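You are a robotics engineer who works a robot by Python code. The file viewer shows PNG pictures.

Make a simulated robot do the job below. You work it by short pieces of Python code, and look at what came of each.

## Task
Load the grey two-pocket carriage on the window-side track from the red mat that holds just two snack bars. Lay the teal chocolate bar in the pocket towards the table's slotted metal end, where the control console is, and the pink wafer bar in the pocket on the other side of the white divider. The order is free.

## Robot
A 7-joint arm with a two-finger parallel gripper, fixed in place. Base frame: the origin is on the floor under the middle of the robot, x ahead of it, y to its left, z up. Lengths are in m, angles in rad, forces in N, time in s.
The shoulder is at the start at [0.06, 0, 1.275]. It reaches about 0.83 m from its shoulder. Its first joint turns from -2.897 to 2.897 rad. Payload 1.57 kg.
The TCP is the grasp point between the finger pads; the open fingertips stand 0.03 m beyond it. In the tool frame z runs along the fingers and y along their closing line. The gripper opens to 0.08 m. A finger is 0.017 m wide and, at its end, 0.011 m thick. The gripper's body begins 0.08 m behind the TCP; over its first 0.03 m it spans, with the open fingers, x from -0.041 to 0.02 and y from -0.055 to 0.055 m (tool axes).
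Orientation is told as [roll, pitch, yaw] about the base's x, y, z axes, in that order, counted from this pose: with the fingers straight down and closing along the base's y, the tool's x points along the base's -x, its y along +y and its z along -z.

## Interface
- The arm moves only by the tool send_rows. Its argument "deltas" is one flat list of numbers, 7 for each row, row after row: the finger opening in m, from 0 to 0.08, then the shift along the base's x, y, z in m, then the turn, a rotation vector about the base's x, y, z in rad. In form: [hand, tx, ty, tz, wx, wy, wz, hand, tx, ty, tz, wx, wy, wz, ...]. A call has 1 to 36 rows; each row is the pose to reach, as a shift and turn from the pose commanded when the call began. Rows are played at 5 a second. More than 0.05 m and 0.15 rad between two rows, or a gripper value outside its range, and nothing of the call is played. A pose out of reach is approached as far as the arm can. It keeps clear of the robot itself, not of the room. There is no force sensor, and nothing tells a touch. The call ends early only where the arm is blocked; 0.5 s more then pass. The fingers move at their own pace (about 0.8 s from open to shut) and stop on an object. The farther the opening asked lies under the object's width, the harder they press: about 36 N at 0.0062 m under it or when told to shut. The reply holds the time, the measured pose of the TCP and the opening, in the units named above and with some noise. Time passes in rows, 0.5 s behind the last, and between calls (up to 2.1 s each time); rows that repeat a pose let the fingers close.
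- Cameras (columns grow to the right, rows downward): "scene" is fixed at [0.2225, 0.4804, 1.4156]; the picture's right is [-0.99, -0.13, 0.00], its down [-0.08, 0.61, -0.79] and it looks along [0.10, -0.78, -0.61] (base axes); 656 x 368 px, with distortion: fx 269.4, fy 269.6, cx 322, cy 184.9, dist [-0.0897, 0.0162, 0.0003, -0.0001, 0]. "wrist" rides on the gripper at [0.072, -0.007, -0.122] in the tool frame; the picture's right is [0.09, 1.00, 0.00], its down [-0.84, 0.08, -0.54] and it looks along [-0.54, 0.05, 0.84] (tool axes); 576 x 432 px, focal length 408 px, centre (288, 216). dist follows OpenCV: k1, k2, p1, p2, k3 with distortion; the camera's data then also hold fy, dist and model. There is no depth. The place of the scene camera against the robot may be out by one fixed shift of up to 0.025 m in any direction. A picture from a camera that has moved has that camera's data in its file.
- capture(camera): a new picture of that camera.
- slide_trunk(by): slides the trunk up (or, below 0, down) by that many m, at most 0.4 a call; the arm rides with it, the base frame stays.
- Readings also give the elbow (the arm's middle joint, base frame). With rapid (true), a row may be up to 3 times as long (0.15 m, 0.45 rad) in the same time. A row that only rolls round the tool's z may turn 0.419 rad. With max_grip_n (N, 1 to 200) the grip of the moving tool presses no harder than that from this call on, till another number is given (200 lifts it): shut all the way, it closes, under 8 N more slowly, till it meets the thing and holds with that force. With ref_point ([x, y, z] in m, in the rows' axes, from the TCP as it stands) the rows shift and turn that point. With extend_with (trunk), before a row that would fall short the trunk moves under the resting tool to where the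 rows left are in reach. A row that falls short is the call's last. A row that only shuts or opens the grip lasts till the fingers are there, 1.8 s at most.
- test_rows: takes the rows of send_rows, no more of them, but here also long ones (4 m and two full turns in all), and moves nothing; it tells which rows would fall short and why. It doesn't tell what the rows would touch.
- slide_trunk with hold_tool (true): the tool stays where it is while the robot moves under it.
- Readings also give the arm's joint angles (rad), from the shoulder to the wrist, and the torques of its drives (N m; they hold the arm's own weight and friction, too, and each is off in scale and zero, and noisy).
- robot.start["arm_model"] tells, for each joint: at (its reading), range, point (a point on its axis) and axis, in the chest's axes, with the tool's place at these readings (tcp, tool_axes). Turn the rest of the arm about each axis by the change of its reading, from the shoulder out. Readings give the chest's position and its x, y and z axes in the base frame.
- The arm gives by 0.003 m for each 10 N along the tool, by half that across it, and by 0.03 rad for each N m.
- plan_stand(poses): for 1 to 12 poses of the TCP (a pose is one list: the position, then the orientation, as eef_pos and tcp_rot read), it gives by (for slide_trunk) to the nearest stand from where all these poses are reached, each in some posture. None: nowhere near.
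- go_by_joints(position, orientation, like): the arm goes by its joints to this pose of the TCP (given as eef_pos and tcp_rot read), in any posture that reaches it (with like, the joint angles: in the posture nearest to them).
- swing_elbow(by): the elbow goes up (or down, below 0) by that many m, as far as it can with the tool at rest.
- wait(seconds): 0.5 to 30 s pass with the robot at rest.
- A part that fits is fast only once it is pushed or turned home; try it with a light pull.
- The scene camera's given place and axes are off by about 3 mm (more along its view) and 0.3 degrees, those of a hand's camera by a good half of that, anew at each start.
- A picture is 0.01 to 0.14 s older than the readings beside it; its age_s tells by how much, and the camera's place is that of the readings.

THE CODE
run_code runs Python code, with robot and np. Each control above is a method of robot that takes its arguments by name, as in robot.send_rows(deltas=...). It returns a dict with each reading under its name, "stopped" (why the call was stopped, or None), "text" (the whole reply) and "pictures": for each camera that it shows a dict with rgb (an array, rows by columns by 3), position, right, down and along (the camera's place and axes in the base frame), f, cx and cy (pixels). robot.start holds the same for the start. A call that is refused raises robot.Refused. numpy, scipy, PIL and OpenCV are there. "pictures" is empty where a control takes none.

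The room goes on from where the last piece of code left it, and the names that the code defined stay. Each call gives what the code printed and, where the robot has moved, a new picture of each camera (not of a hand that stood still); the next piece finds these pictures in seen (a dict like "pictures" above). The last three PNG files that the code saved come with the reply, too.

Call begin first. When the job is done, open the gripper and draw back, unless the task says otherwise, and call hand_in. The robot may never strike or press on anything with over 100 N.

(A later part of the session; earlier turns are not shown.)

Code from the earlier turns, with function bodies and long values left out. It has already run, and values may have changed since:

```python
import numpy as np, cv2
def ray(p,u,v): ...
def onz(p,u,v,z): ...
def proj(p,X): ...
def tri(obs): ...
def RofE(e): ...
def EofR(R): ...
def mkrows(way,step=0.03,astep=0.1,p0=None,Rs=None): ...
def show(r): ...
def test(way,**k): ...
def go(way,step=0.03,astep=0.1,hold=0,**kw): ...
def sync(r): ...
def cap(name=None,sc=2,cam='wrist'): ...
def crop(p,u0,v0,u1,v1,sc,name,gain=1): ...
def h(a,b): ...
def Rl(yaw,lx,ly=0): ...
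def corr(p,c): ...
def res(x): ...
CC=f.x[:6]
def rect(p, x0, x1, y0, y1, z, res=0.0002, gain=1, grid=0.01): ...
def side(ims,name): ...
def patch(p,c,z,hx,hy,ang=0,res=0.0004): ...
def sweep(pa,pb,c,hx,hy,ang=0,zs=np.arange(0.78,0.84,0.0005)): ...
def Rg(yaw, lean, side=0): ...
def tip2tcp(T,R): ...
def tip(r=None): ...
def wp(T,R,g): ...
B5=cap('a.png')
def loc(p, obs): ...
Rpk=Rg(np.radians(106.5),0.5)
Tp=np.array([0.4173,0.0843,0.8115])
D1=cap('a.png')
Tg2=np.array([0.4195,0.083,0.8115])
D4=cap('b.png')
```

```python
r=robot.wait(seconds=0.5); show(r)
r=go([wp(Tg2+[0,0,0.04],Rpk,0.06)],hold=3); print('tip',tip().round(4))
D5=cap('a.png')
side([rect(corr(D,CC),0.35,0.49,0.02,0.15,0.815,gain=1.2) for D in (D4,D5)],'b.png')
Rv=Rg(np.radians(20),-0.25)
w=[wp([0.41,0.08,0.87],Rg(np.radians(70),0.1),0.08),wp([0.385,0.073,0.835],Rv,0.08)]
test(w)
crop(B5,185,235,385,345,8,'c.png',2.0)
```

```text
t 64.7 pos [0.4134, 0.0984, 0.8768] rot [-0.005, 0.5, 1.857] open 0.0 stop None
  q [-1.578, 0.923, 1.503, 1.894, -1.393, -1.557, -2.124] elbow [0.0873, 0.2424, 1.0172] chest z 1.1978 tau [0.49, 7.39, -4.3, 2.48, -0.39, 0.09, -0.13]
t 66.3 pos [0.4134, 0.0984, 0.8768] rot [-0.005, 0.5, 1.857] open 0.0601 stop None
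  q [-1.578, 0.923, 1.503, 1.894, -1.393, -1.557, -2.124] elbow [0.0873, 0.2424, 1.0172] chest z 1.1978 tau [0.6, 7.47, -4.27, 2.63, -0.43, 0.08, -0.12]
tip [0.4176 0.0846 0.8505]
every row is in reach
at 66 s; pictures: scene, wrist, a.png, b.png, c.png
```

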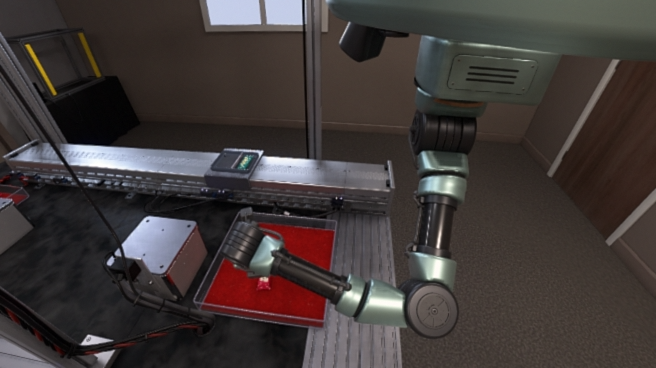

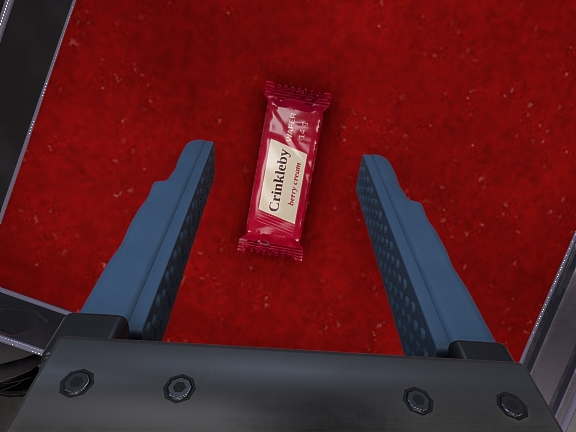

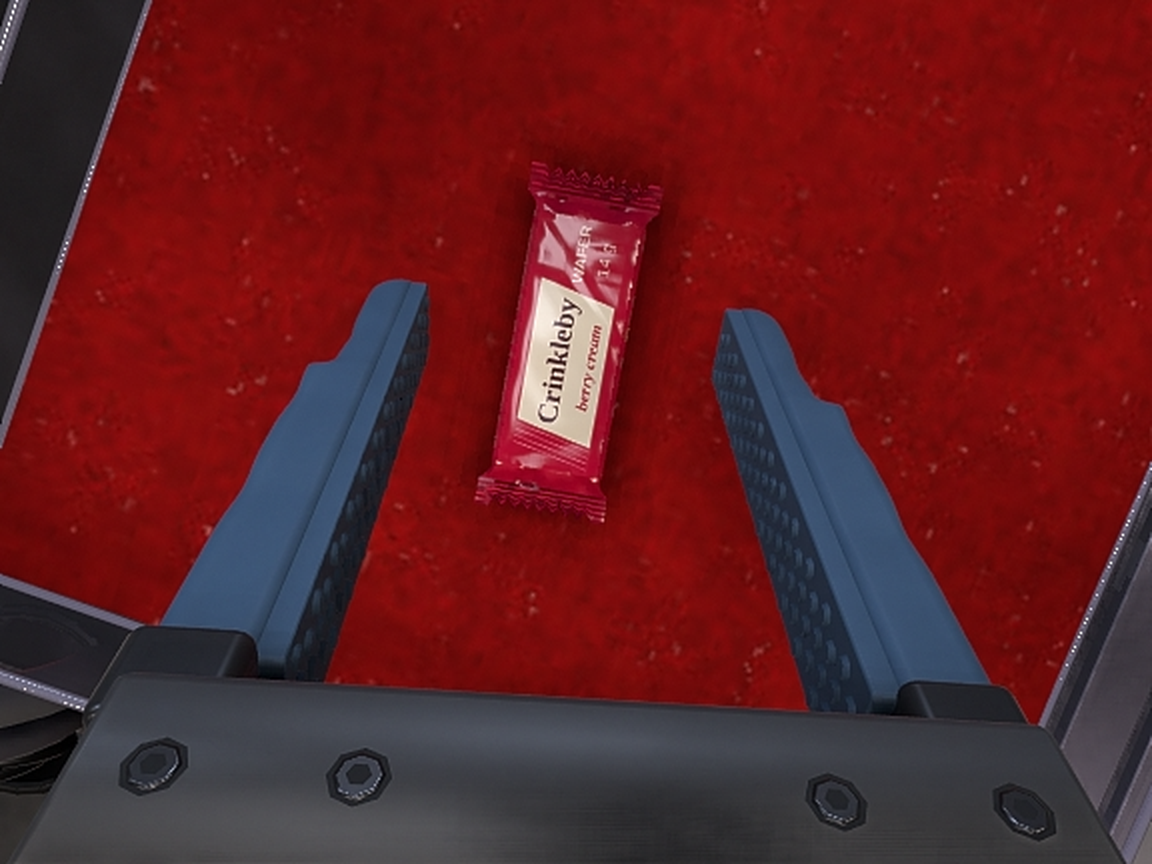

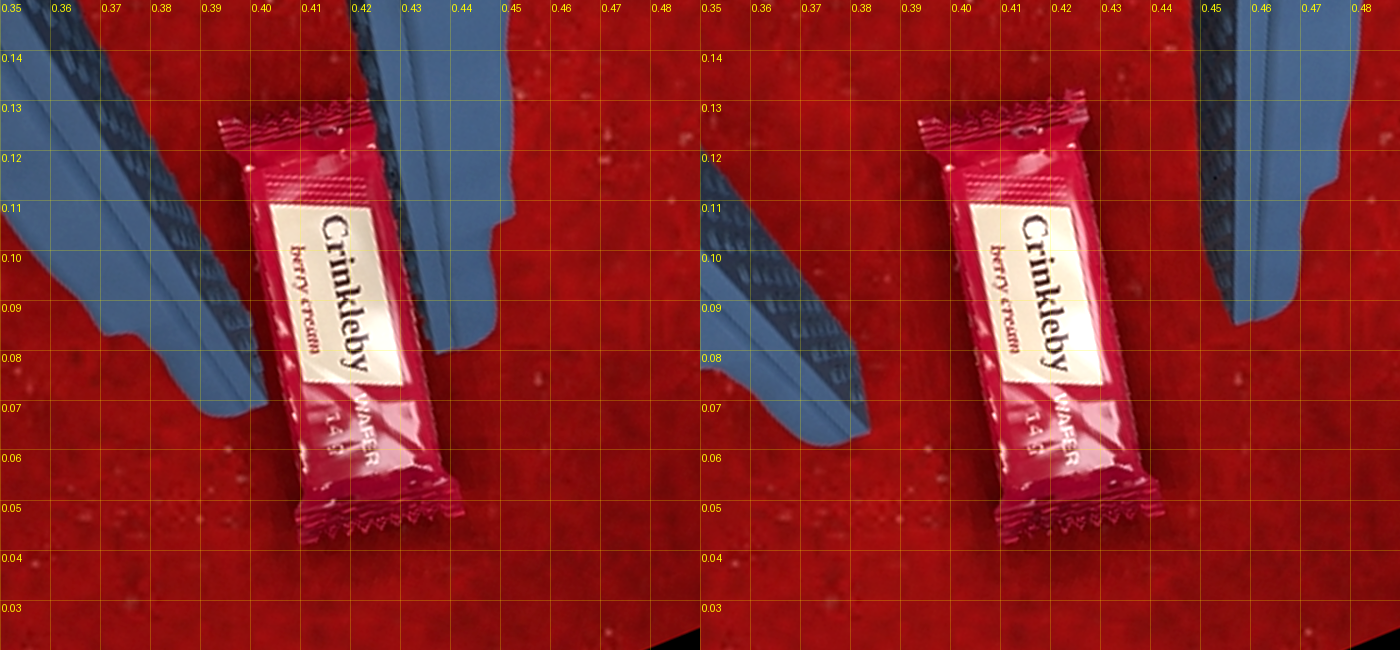

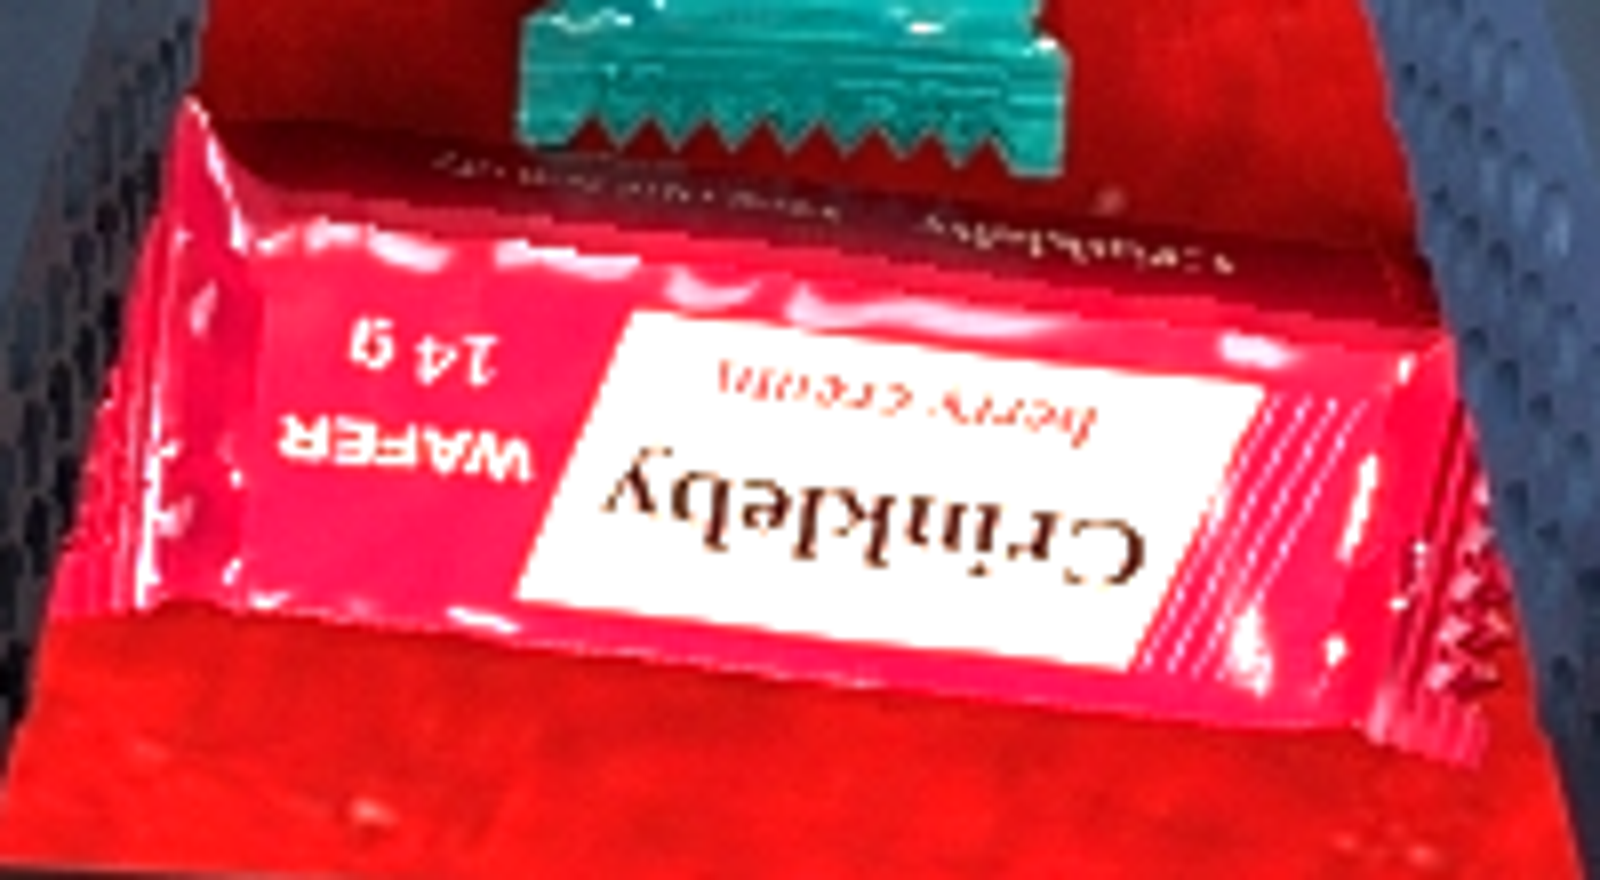

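```python
Rpk=Rg(np.radians(100.9),0.3); Rpl=Rg(np.radians(93),0.3,-0.05)
Tf=np.array([0.633,-0.25,0.924]); print(np.linalg.norm(Tf-0.255*Rpl[:,2]-[0.06,0,1.198]))
Tg2=np.array([0.4183+0.0017,0.0865-0.0017-0.0015,0.812])
test([wp(Tg2,Rpk,0.05),wp(Tg2+[0,0,0.17],Rpk,0.05),wp(Tf+[0,0,0.05],Rpl,0.05),wp(Tf,Rpl,0.05)])
r=go([wp(Tg2+[0,0,0.03],Rpk,0.05),wp(Tg2,Rpk,0.05)],step=0.008,astep=0.06,hold=3); print('tip',tip().round(4))
for z in (0.8100,0.8085,0.807,0.8055):
    r=go([wp([*Tg2[:2],z],Rpk,0.05)],hold=2); print('  cmd',z,'tip',tip().round(4))
    if r['joint torques'][1]<6.3 or r['joint torques'][2]>-3.5: break
D6=cap('a.png')
```

```text
0.5846672971433966
every row is in reach
t 68.8 pos [0.4159, 0.0932, 0.8407] rot [0.003, 0.298, 1.766] open 0.0509 stop None
  q [-1.464, 0.976, 1.597, 1.873, -1.244, -1.557, -2.154] elbow [0.1166, 0.2427, 1.0282] chest z 1.1977 tau [0.74, 7.44, -4.58, 2.32, -0.29, 0.0, -0.16]
tip [0.4175 0.0845 0.812 ]
t 69.5 pos [0.4181, 0.093, 0.8376] rot [0.003, 0.298, 1.766] open 0.0509 stop None
  q [-1.464, 0.97, 1.602, 1.868, -1.239, -1.553, -2.149] elbow [0.1158, 0.2427, 1.0263] chest z 1.1977 tau [0.66, 7.41, -4.31, 2.56, -0.29, -0.01, -0.13]
  cmd 0.81 tip [0.4197 0.0843 0.8089]
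t 70.4 pos [0.4171, 0.0931, 0.8374] rot [0.001, 0.3, 1.764] open 0.0478 stop None
  q [-1.464, 0.969, 1.602, 1.864, -1.236, -1.55, -2.145] elbow [0.1158, 0.2424, 1.0275] chest z 1.1977 tau [0.54, 7.07, -3.6, 2.1, -0.14, -0.17, -0.17]
  cmd 0.8085 tip [0.4188 0.0844 0.8087]
t 71.3 pos [0.4173, 0.0932, 0.8373] rot [0.0, 0.3, 1.762] open 0.0498 stop None
  q [-1.468, 0.967, 1.602, 1.864, -1.236, -1.546, -2.143] elbow [0.1117, 0.2418, 1.0258] chest z 1.1977 tau [0.78, 6.84, -3.06, 1.43, -0.03, -0.19, -0.14]
  cmd 0.807 tip [0.419  0.0845 0.8086]
at 71 s; pictures: scene, wrist, a.png
```

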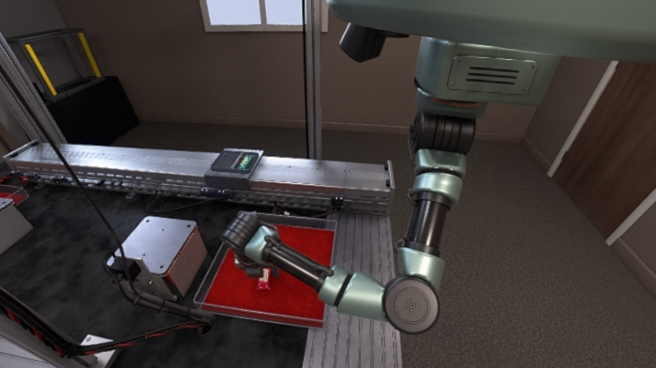

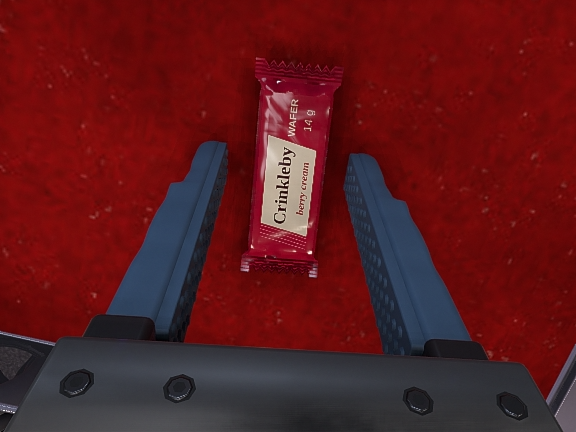

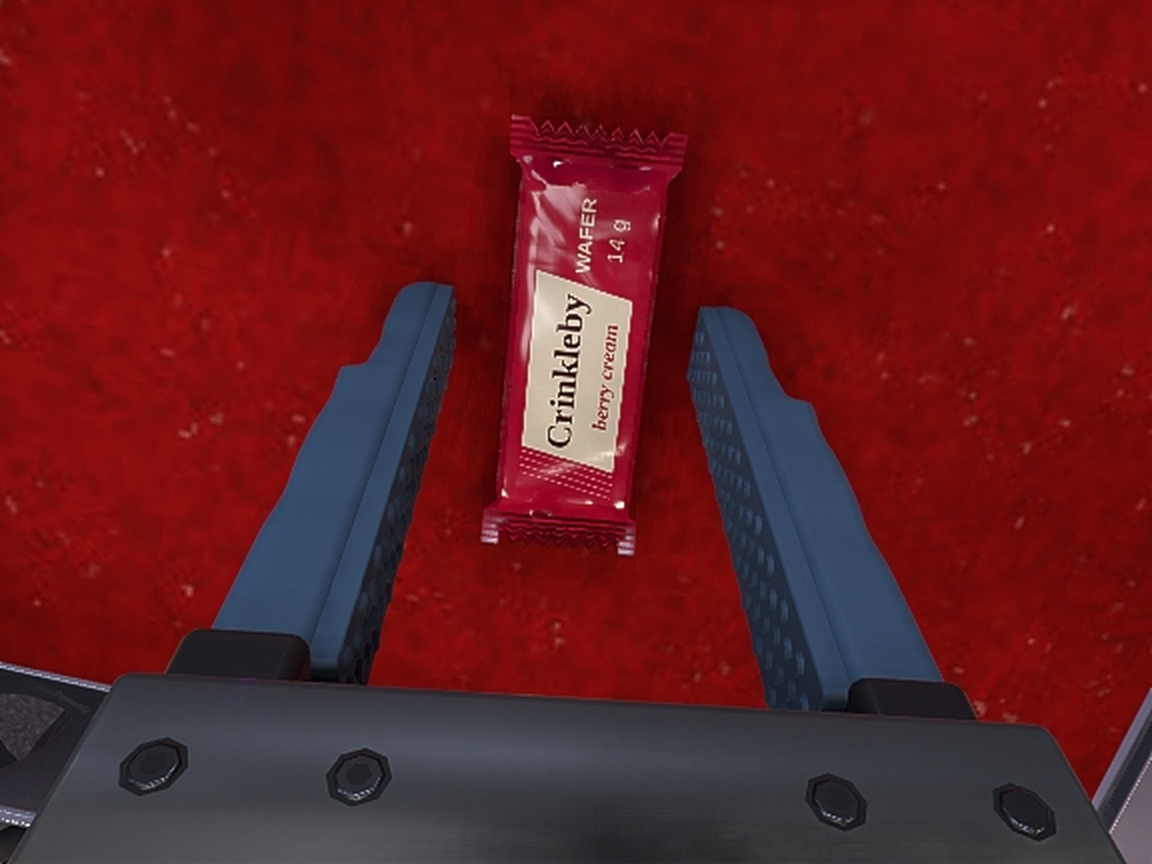

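```python
Tg2=np.array([0.4193,0.0833,0.8105])
r=go([wp(Tg2,Rpk,0.05)],hold=2); print('tip',tip().round(4))
r=go([wp(Tg2,Rpk,0.0)],hold=8,max_grip_n=12); print('tip',tip().round(4))
D7=cap('a.png')
r=go([wp(Tg2+[0,0,0.006],Rpk,0.0)],step=0.002,hold=1); print('tip',tip().round(4))
for i in range(3):
    r=robot.wait(seconds=1); print(r['opening'])
D8=cap('b.png')
```

```text
t 72.0 pos [0.4162, 0.0929, 0.8374] rot [0.0, 0.3, 1.762] open 0.0494 stop None
  q [-1.473, 0.967, 1.604, 1.869, -1.236, -1.548, -2.143] elbow [0.115, 0.2424, 1.0286] chest z 1.1976 tau [0.68, 7.3, -4.16, 2.66, -0.15, -0.1, -0.19]
tip [0.4179 0.0842 0.8087]
t 75.4 pos [0.4161, 0.0929, 0.8375] rot [-0.002, 0.301, 1.764] open 0.0283 stop None
  q [-1.473, 0.967, 1.604, 1.871, -1.236, -1.55, -2.143] elbow [0.115, 0.2424, 1.0286] chest z 1.1977 tau [0.69, 7.57, -4.37, 2.54, -0.28, 0.0, -0.15]
tip [0.4179 0.0842 0.8088]
t 76.3 pos [0.4159, 0.0947, 0.8441] rot [-0.002, 0.301, 1.762] open 0.0283 stop None
  q [-1.47, 0.974, 1.592, 1.88, -1.244, -1.562, -2.152] elbow [0.1151, 0.2441, 1.0304] chest z 1.1977 tau [1.01, 8.2, -4.6, 2.78, -0.38, -0.08, -0.2]
tip [0.4176 0.086  0.8154]
0.0283
0.0283
0.0283
at 79 s; pictures: scene, wrist, a.png, b.png
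```

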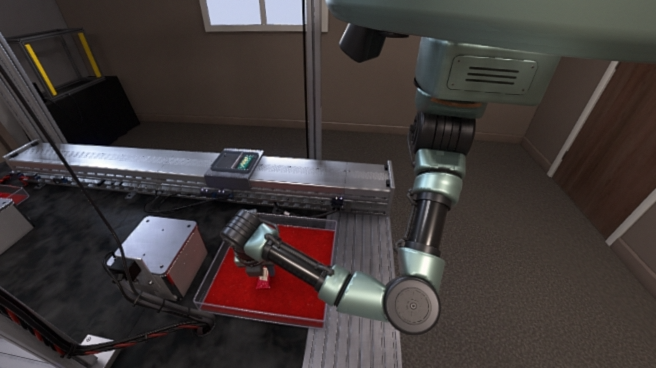

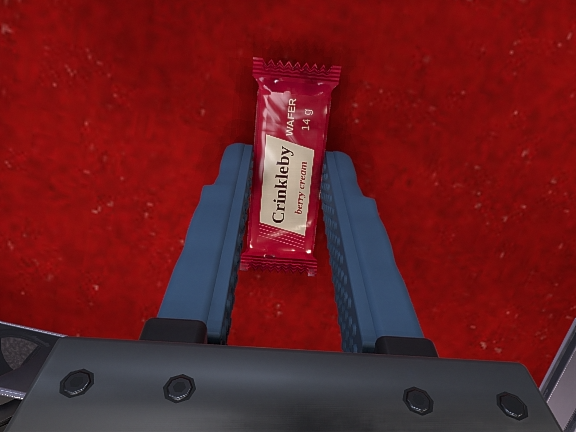

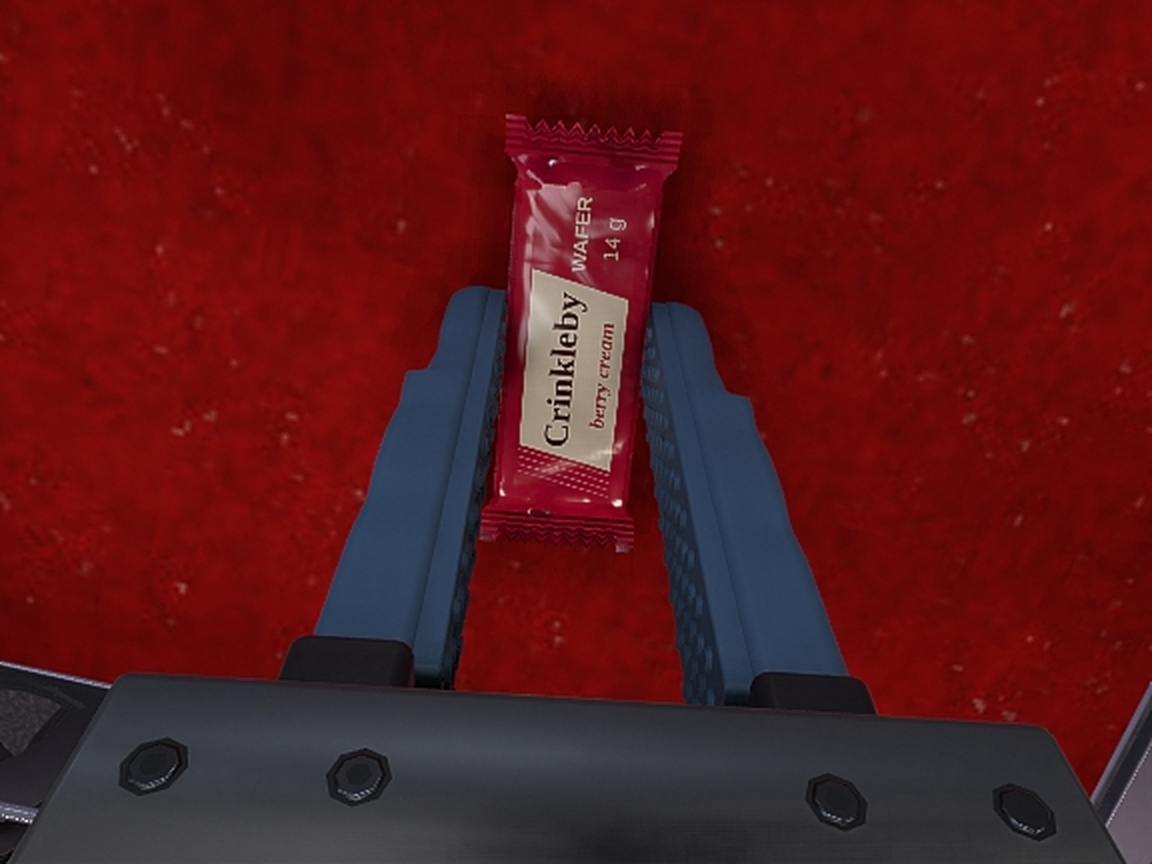

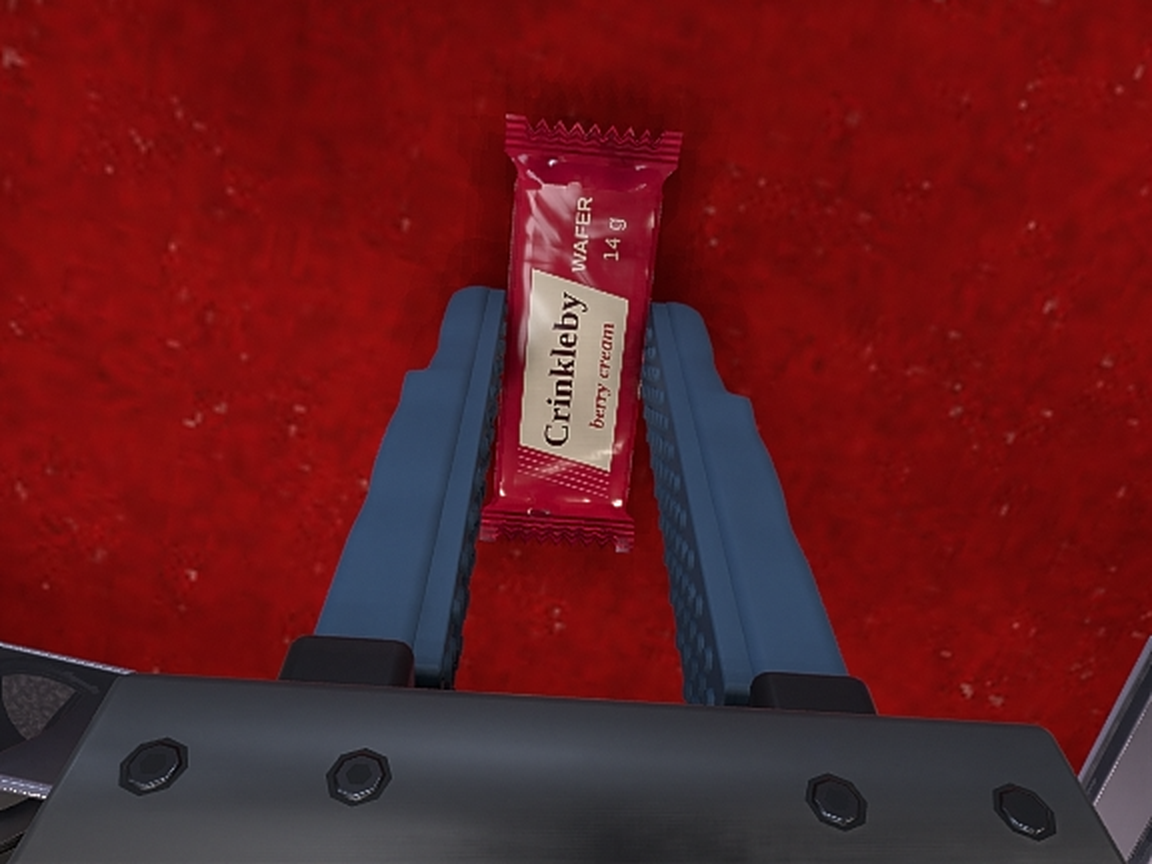

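```python
r=go([wp(Tg2+[0,0,0.025],Rpk,0.0)],step=0.005,hold=3); 
r=go([wp(Tg2+[0,0,0.05],Rpk,0.0)],step=0.005,hold=8); 
D9=cap('a.png')
def dif(a,b): return np.abs(a['rgb'][130:250,262:310].astype(float)-b['rgb'][130:250,262:310]).mean()
print(dif(D7,D8),dif(D8,D9))
```

```text
t 80.8 pos [0.4147, 0.0929, 0.8632] rot [-0.002, 0.301, 1.764] open 0.0283 stop None
  q [-1.464, 0.993, 1.553, 1.913, -1.274, -1.599, -2.18] elbow [0.116, 0.2452, 1.033] chest z 1.1977 tau [0.58, 7.32, -4.56, 2.34, -0.27, 0.04, -0.14]
t 83.5 pos [0.4166, 0.0927, 0.8876] rot [-0.002, 0.301, 1.764] open 0.0283 stop None
  q [-1.443, 1.04, 1.508, 1.939, -1.332, -1.627, -2.218] elbow [0.1229, 0.2571, 1.0479] chest z 1.198 tau [0.56, 7.83, -4.64, 2.0, -0.25, 0.03, -0.13]
12.807118055555556 9.835532407407408
at 84 s; pictures: scene, wrist, a.png
```

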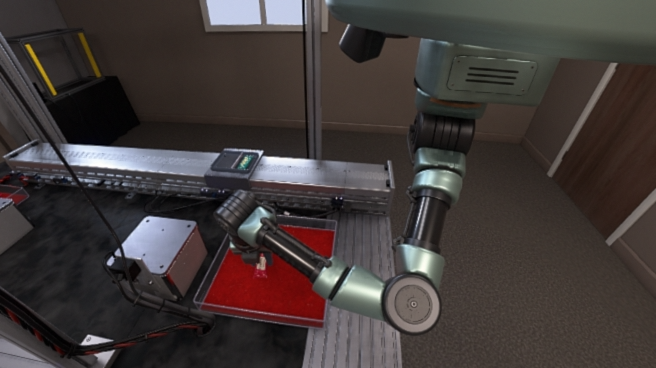

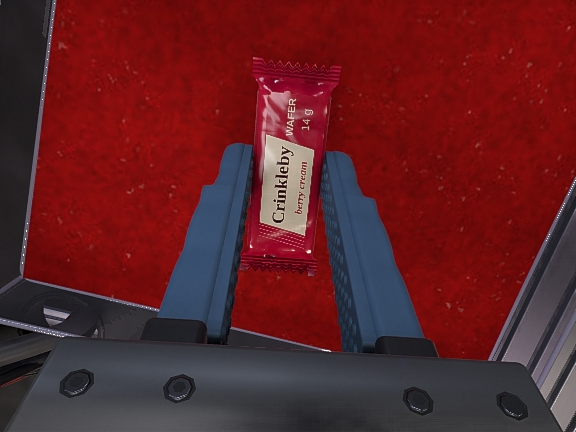

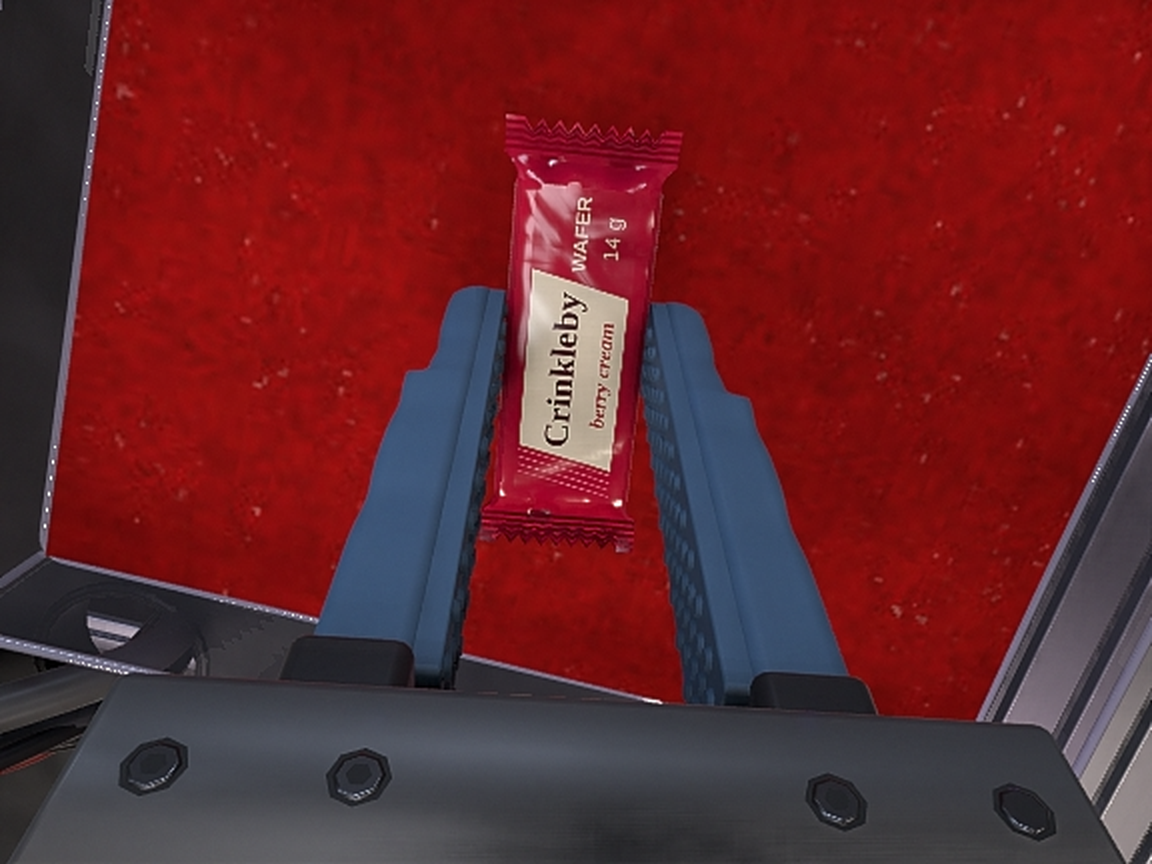

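```python
w=[wp((0.46,0.01,0.875),Rg(np.radians(97),0.3),0.0),wp((0.48,-0.04,0.965),Rg(np.radians(95),0.3),0.0),wp((0.57,-0.20,0.97),Rpl,0.0),wp((0.634,-0.2515,0.96),Rpl,0.0)]
test(w,step=0.016)
r=go(w,step=0.016,hold=3); print('tip',tip().round(4))
E1=cap('a.png')
side([rect(corr(E1,CC),0.53,0.70,-0.32,-0.18,z,gain=1.4) for z in (0.9215,tip()[2]+0.006)],'b.png')
```

```text
every row is in reach
t 90.4 pos [0.6295, -0.2396, 0.9871] rot [-0.053, 0.301, 1.605] open 0.0283 stop None
  q [-0.033, 1.436, 1.199, 0.726, -1.401, -1.482, -2.26] elbow [0.3612, -0.0168, 1.1703] chest z 1.1994 tau [0.09, 14.11, -3.15, 1.75, -0.18, 0.16, -0.2]
tip [ 0.6314 -0.2484  0.9585]
at 90 s; pictures: scene, wrist, a.png, b.png
```

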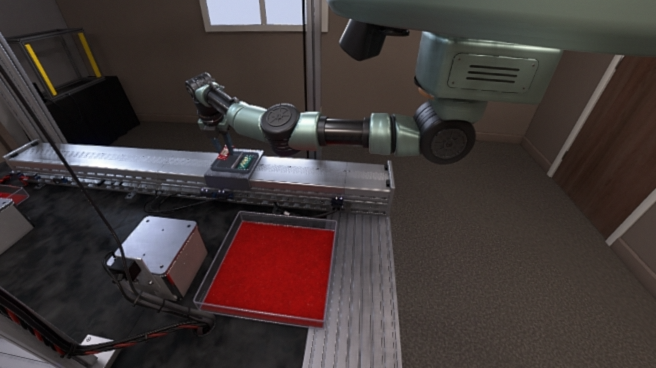

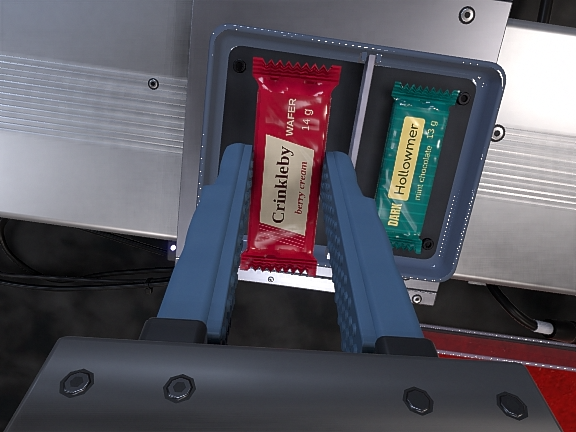

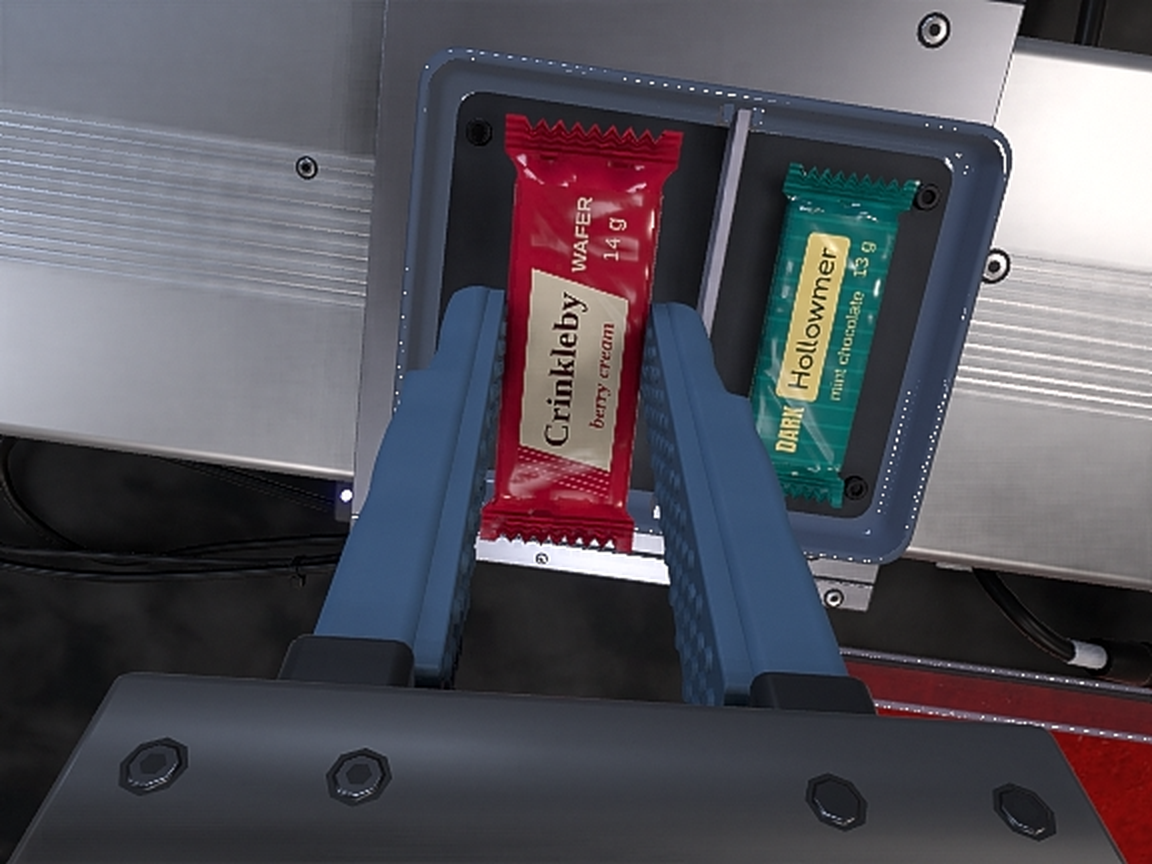

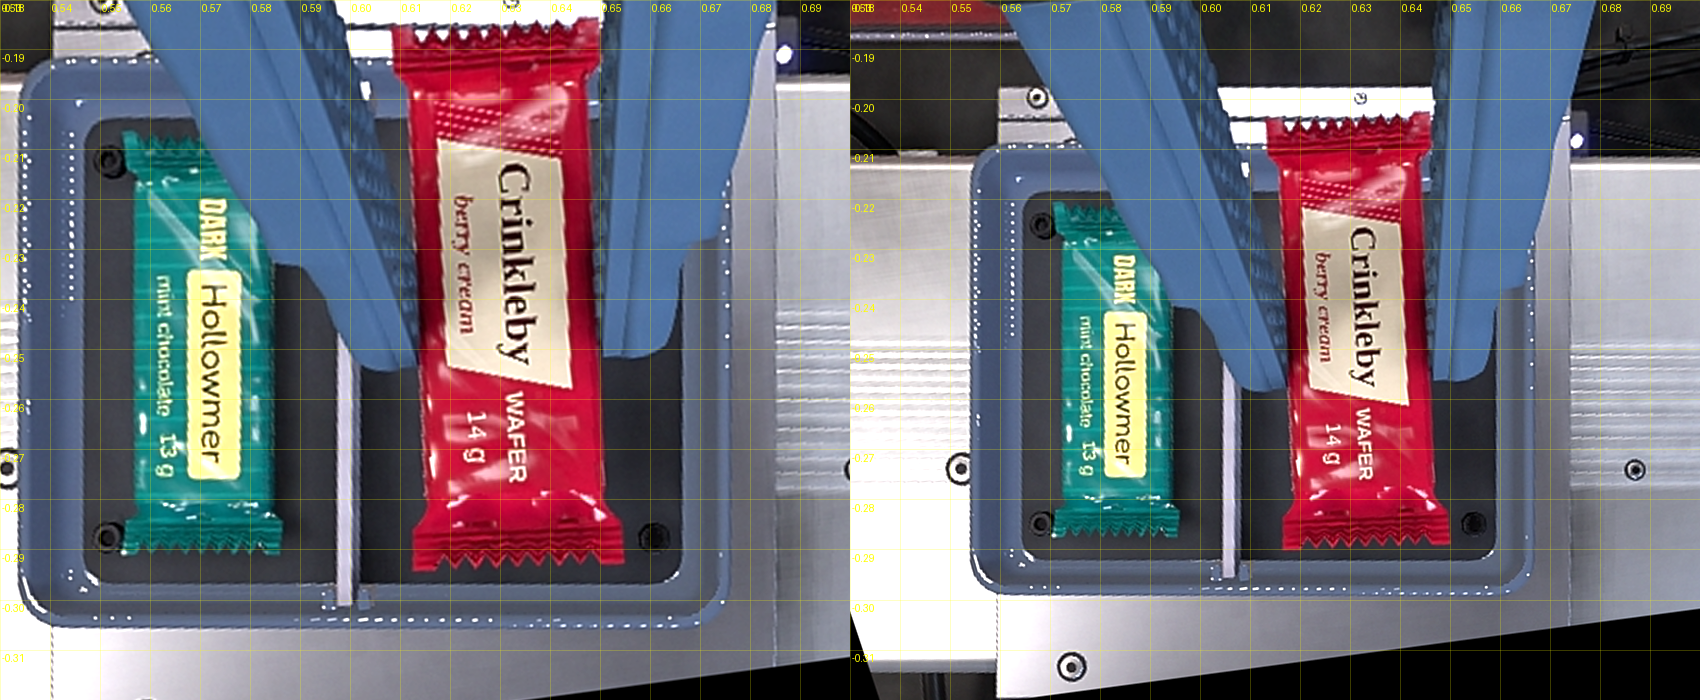

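```python
Rpl=Rg(np.radians(92),0.3,-0.04)
w=[wp((0.6355,-0.2553,0.953),Rpl,0.0),wp((0.6355,-0.2553,0.938),Rpl,0.0)]
test(w+[wp((0.6355,-0.2553,0.923),Rpl,0.0)],step=0.005)
r=go(w,step=0.005,hold=3); print('tip',tip().round(4))
E2=cap('a.png')
side([rect(corr(E2,CC),0.53,0.70,-0.32,-0.18,z,gain=1.4) for z in (0.9215,tip()[2]+0.006)],'b.png')
```

```text
every row is in reach
t 92.1 pos [0.6325, -0.2451, 0.9656] rot [-0.044, 0.3, 1.593] open 0.0283 stop None
  q [0.012, 1.417, 1.196, 0.637, -1.395, -1.452, -2.199] elbow [0.3574, -0.0333, 1.163] chest z 1.1994 tau [0.65, 14.48, -2.98, 1.6, -0.26, 0.06, -0.13]
tip [ 0.634  -0.2539  0.937 ]
at 92 s; pictures: scene, wrist, a.png, b.png
```

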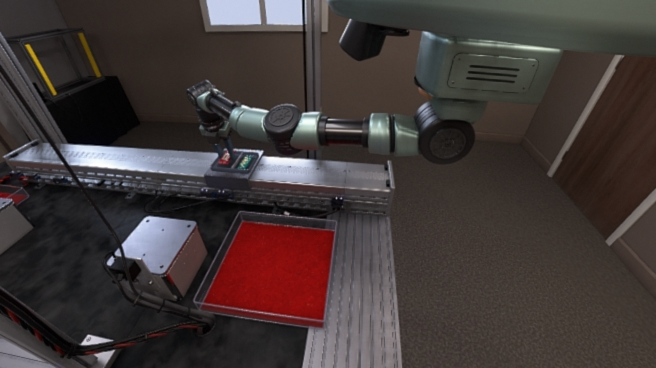

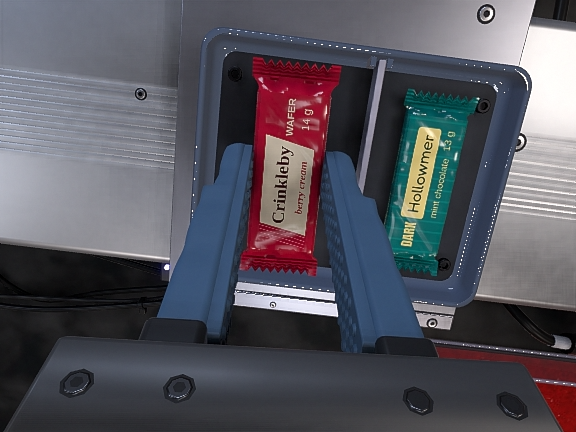

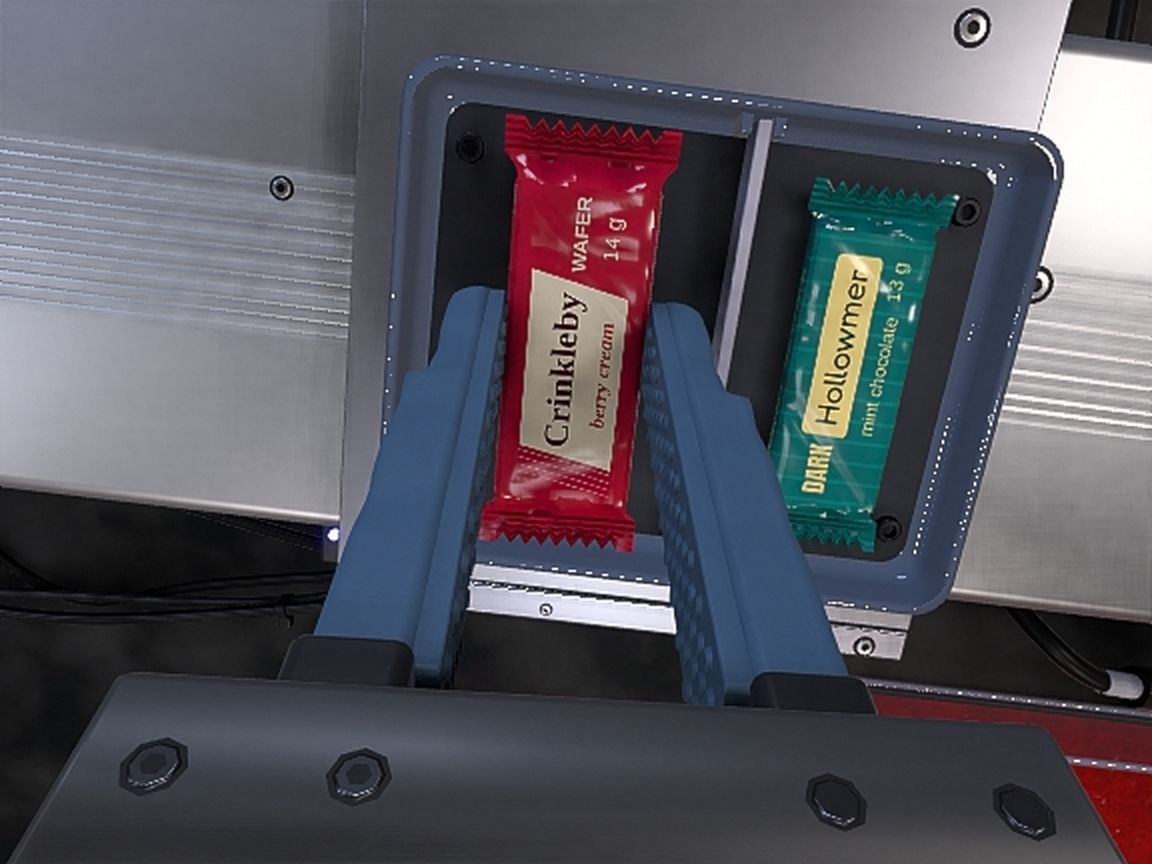

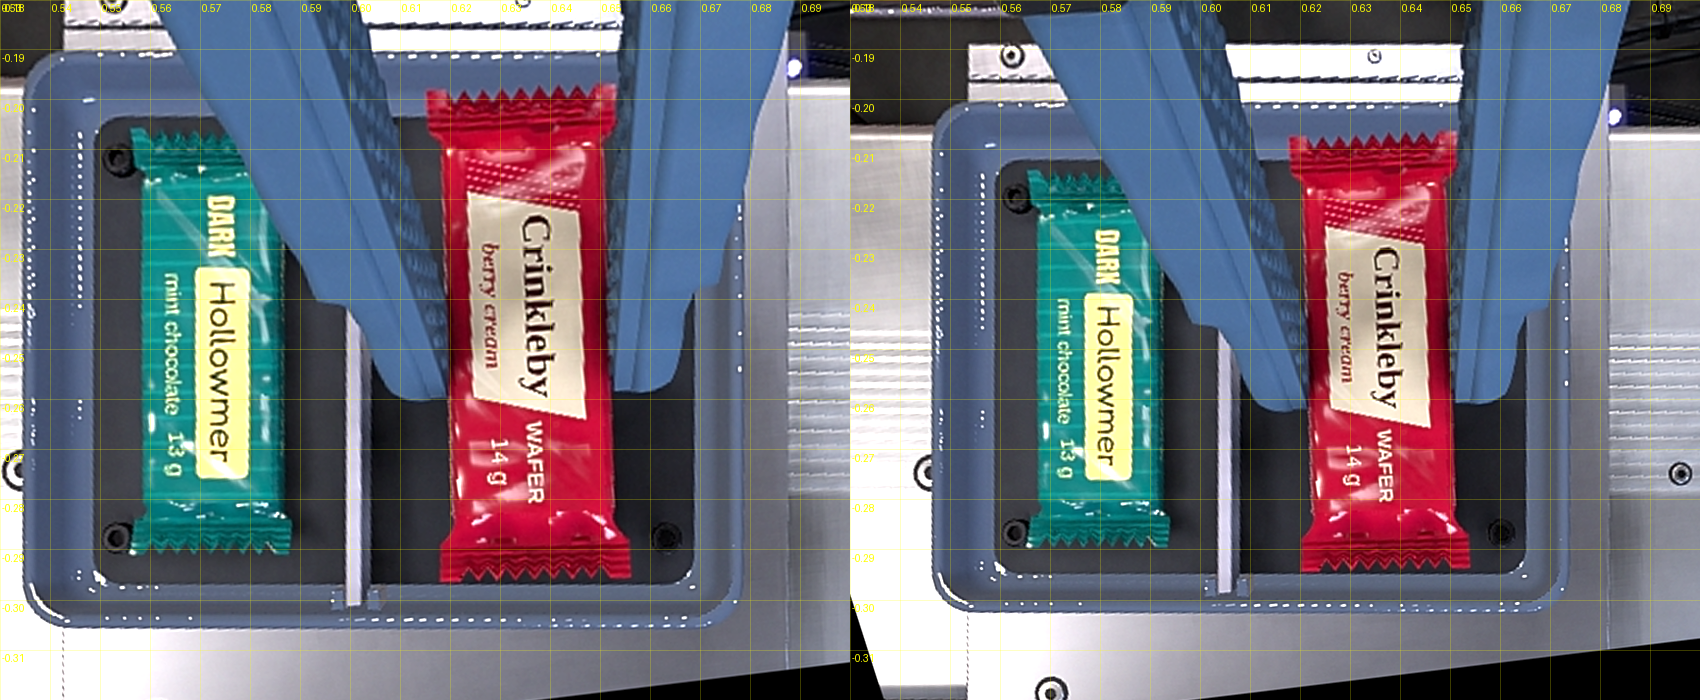

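```python
for z in (0.930,0.9275,0.926,0.9248,0.9236):
    r=go([wp((0.6355,-0.255,z),Rpl,0.0)],step=0.004,hold=2); print('  cmd',z,'tip',tip().round(4))
    if r['joint torques'][1]<13.3: break
E3=cap('a.png')
side([rect(corr(E3,CC),0.53,0.70,-0.32,-0.18,z,gain=1.4) for z in (0.9215,tip()[2]+0.006)],'b.png')
```

```text
t 93.2 pos [0.6333, -0.2454, 0.9566] rot [-0.043, 0.299, 1.596] open 0.0283 stop None
  q [0.023, 1.405, 1.194, 0.614, -1.389, -1.436, -2.185] elbow [0.3557, -0.0334, 1.1611] chest z 1.1995 tau [1.03, 14.76, -2.87, 1.58, -0.23, 0.14, -0.13]
  cmd 0.93 tip [ 0.6348 -0.2542  0.928 ]
t 93.9 pos [0.6334, -0.245, 0.9548] rot [-0.043, 0.301, 1.596] open 0.0283 stop None
  q [0.024, 1.401, 1.194, 0.611, -1.386, -1.433, -2.182] elbow [0.3568, -0.0339, 1.156] chest z 1.1995 tau [0.59, 14.69, -2.89, 1.63, -0.24, 0.04, -0.12]
  cmd 0.9275 tip [ 0.6349 -0.2539  0.9262]
t 94.6 pos [0.6334, -0.245, 0.9543] rot [-0.042, 0.303, 1.594] open 0.0283 stop None
  q [0.026, 1.4, 1.194, 0.607, -1.386, -1.431, -2.18] elbow [0.358, -0.0374, 1.1613] chest z 1.1995 tau [0.97, 13.3, -2.23, 1.26, -0.18, -0.18, -0.1]
  cmd 0.926 tip [ 0.6349 -0.2539  0.9257]
t 95.3 pos [0.6334, -0.245, 0.9543] rot [-0.042, 0.303, 1.594] open 0.0283 stop None
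  q [0.026, 1.4, 1.192, 0.607, -1.386, -1.431, -2.178] elbow [0.358, -0.0374, 1.1613] chest z 1.1995 tau [1.02, 12.42, -1.72, 0.91, -0.11, -0.31, -0.1]
  cmd 0.9248 tip [ 0.6349 -0.2539  0.9257]
at 95 s; pictures: scene, wrist, a.png, b.png
```

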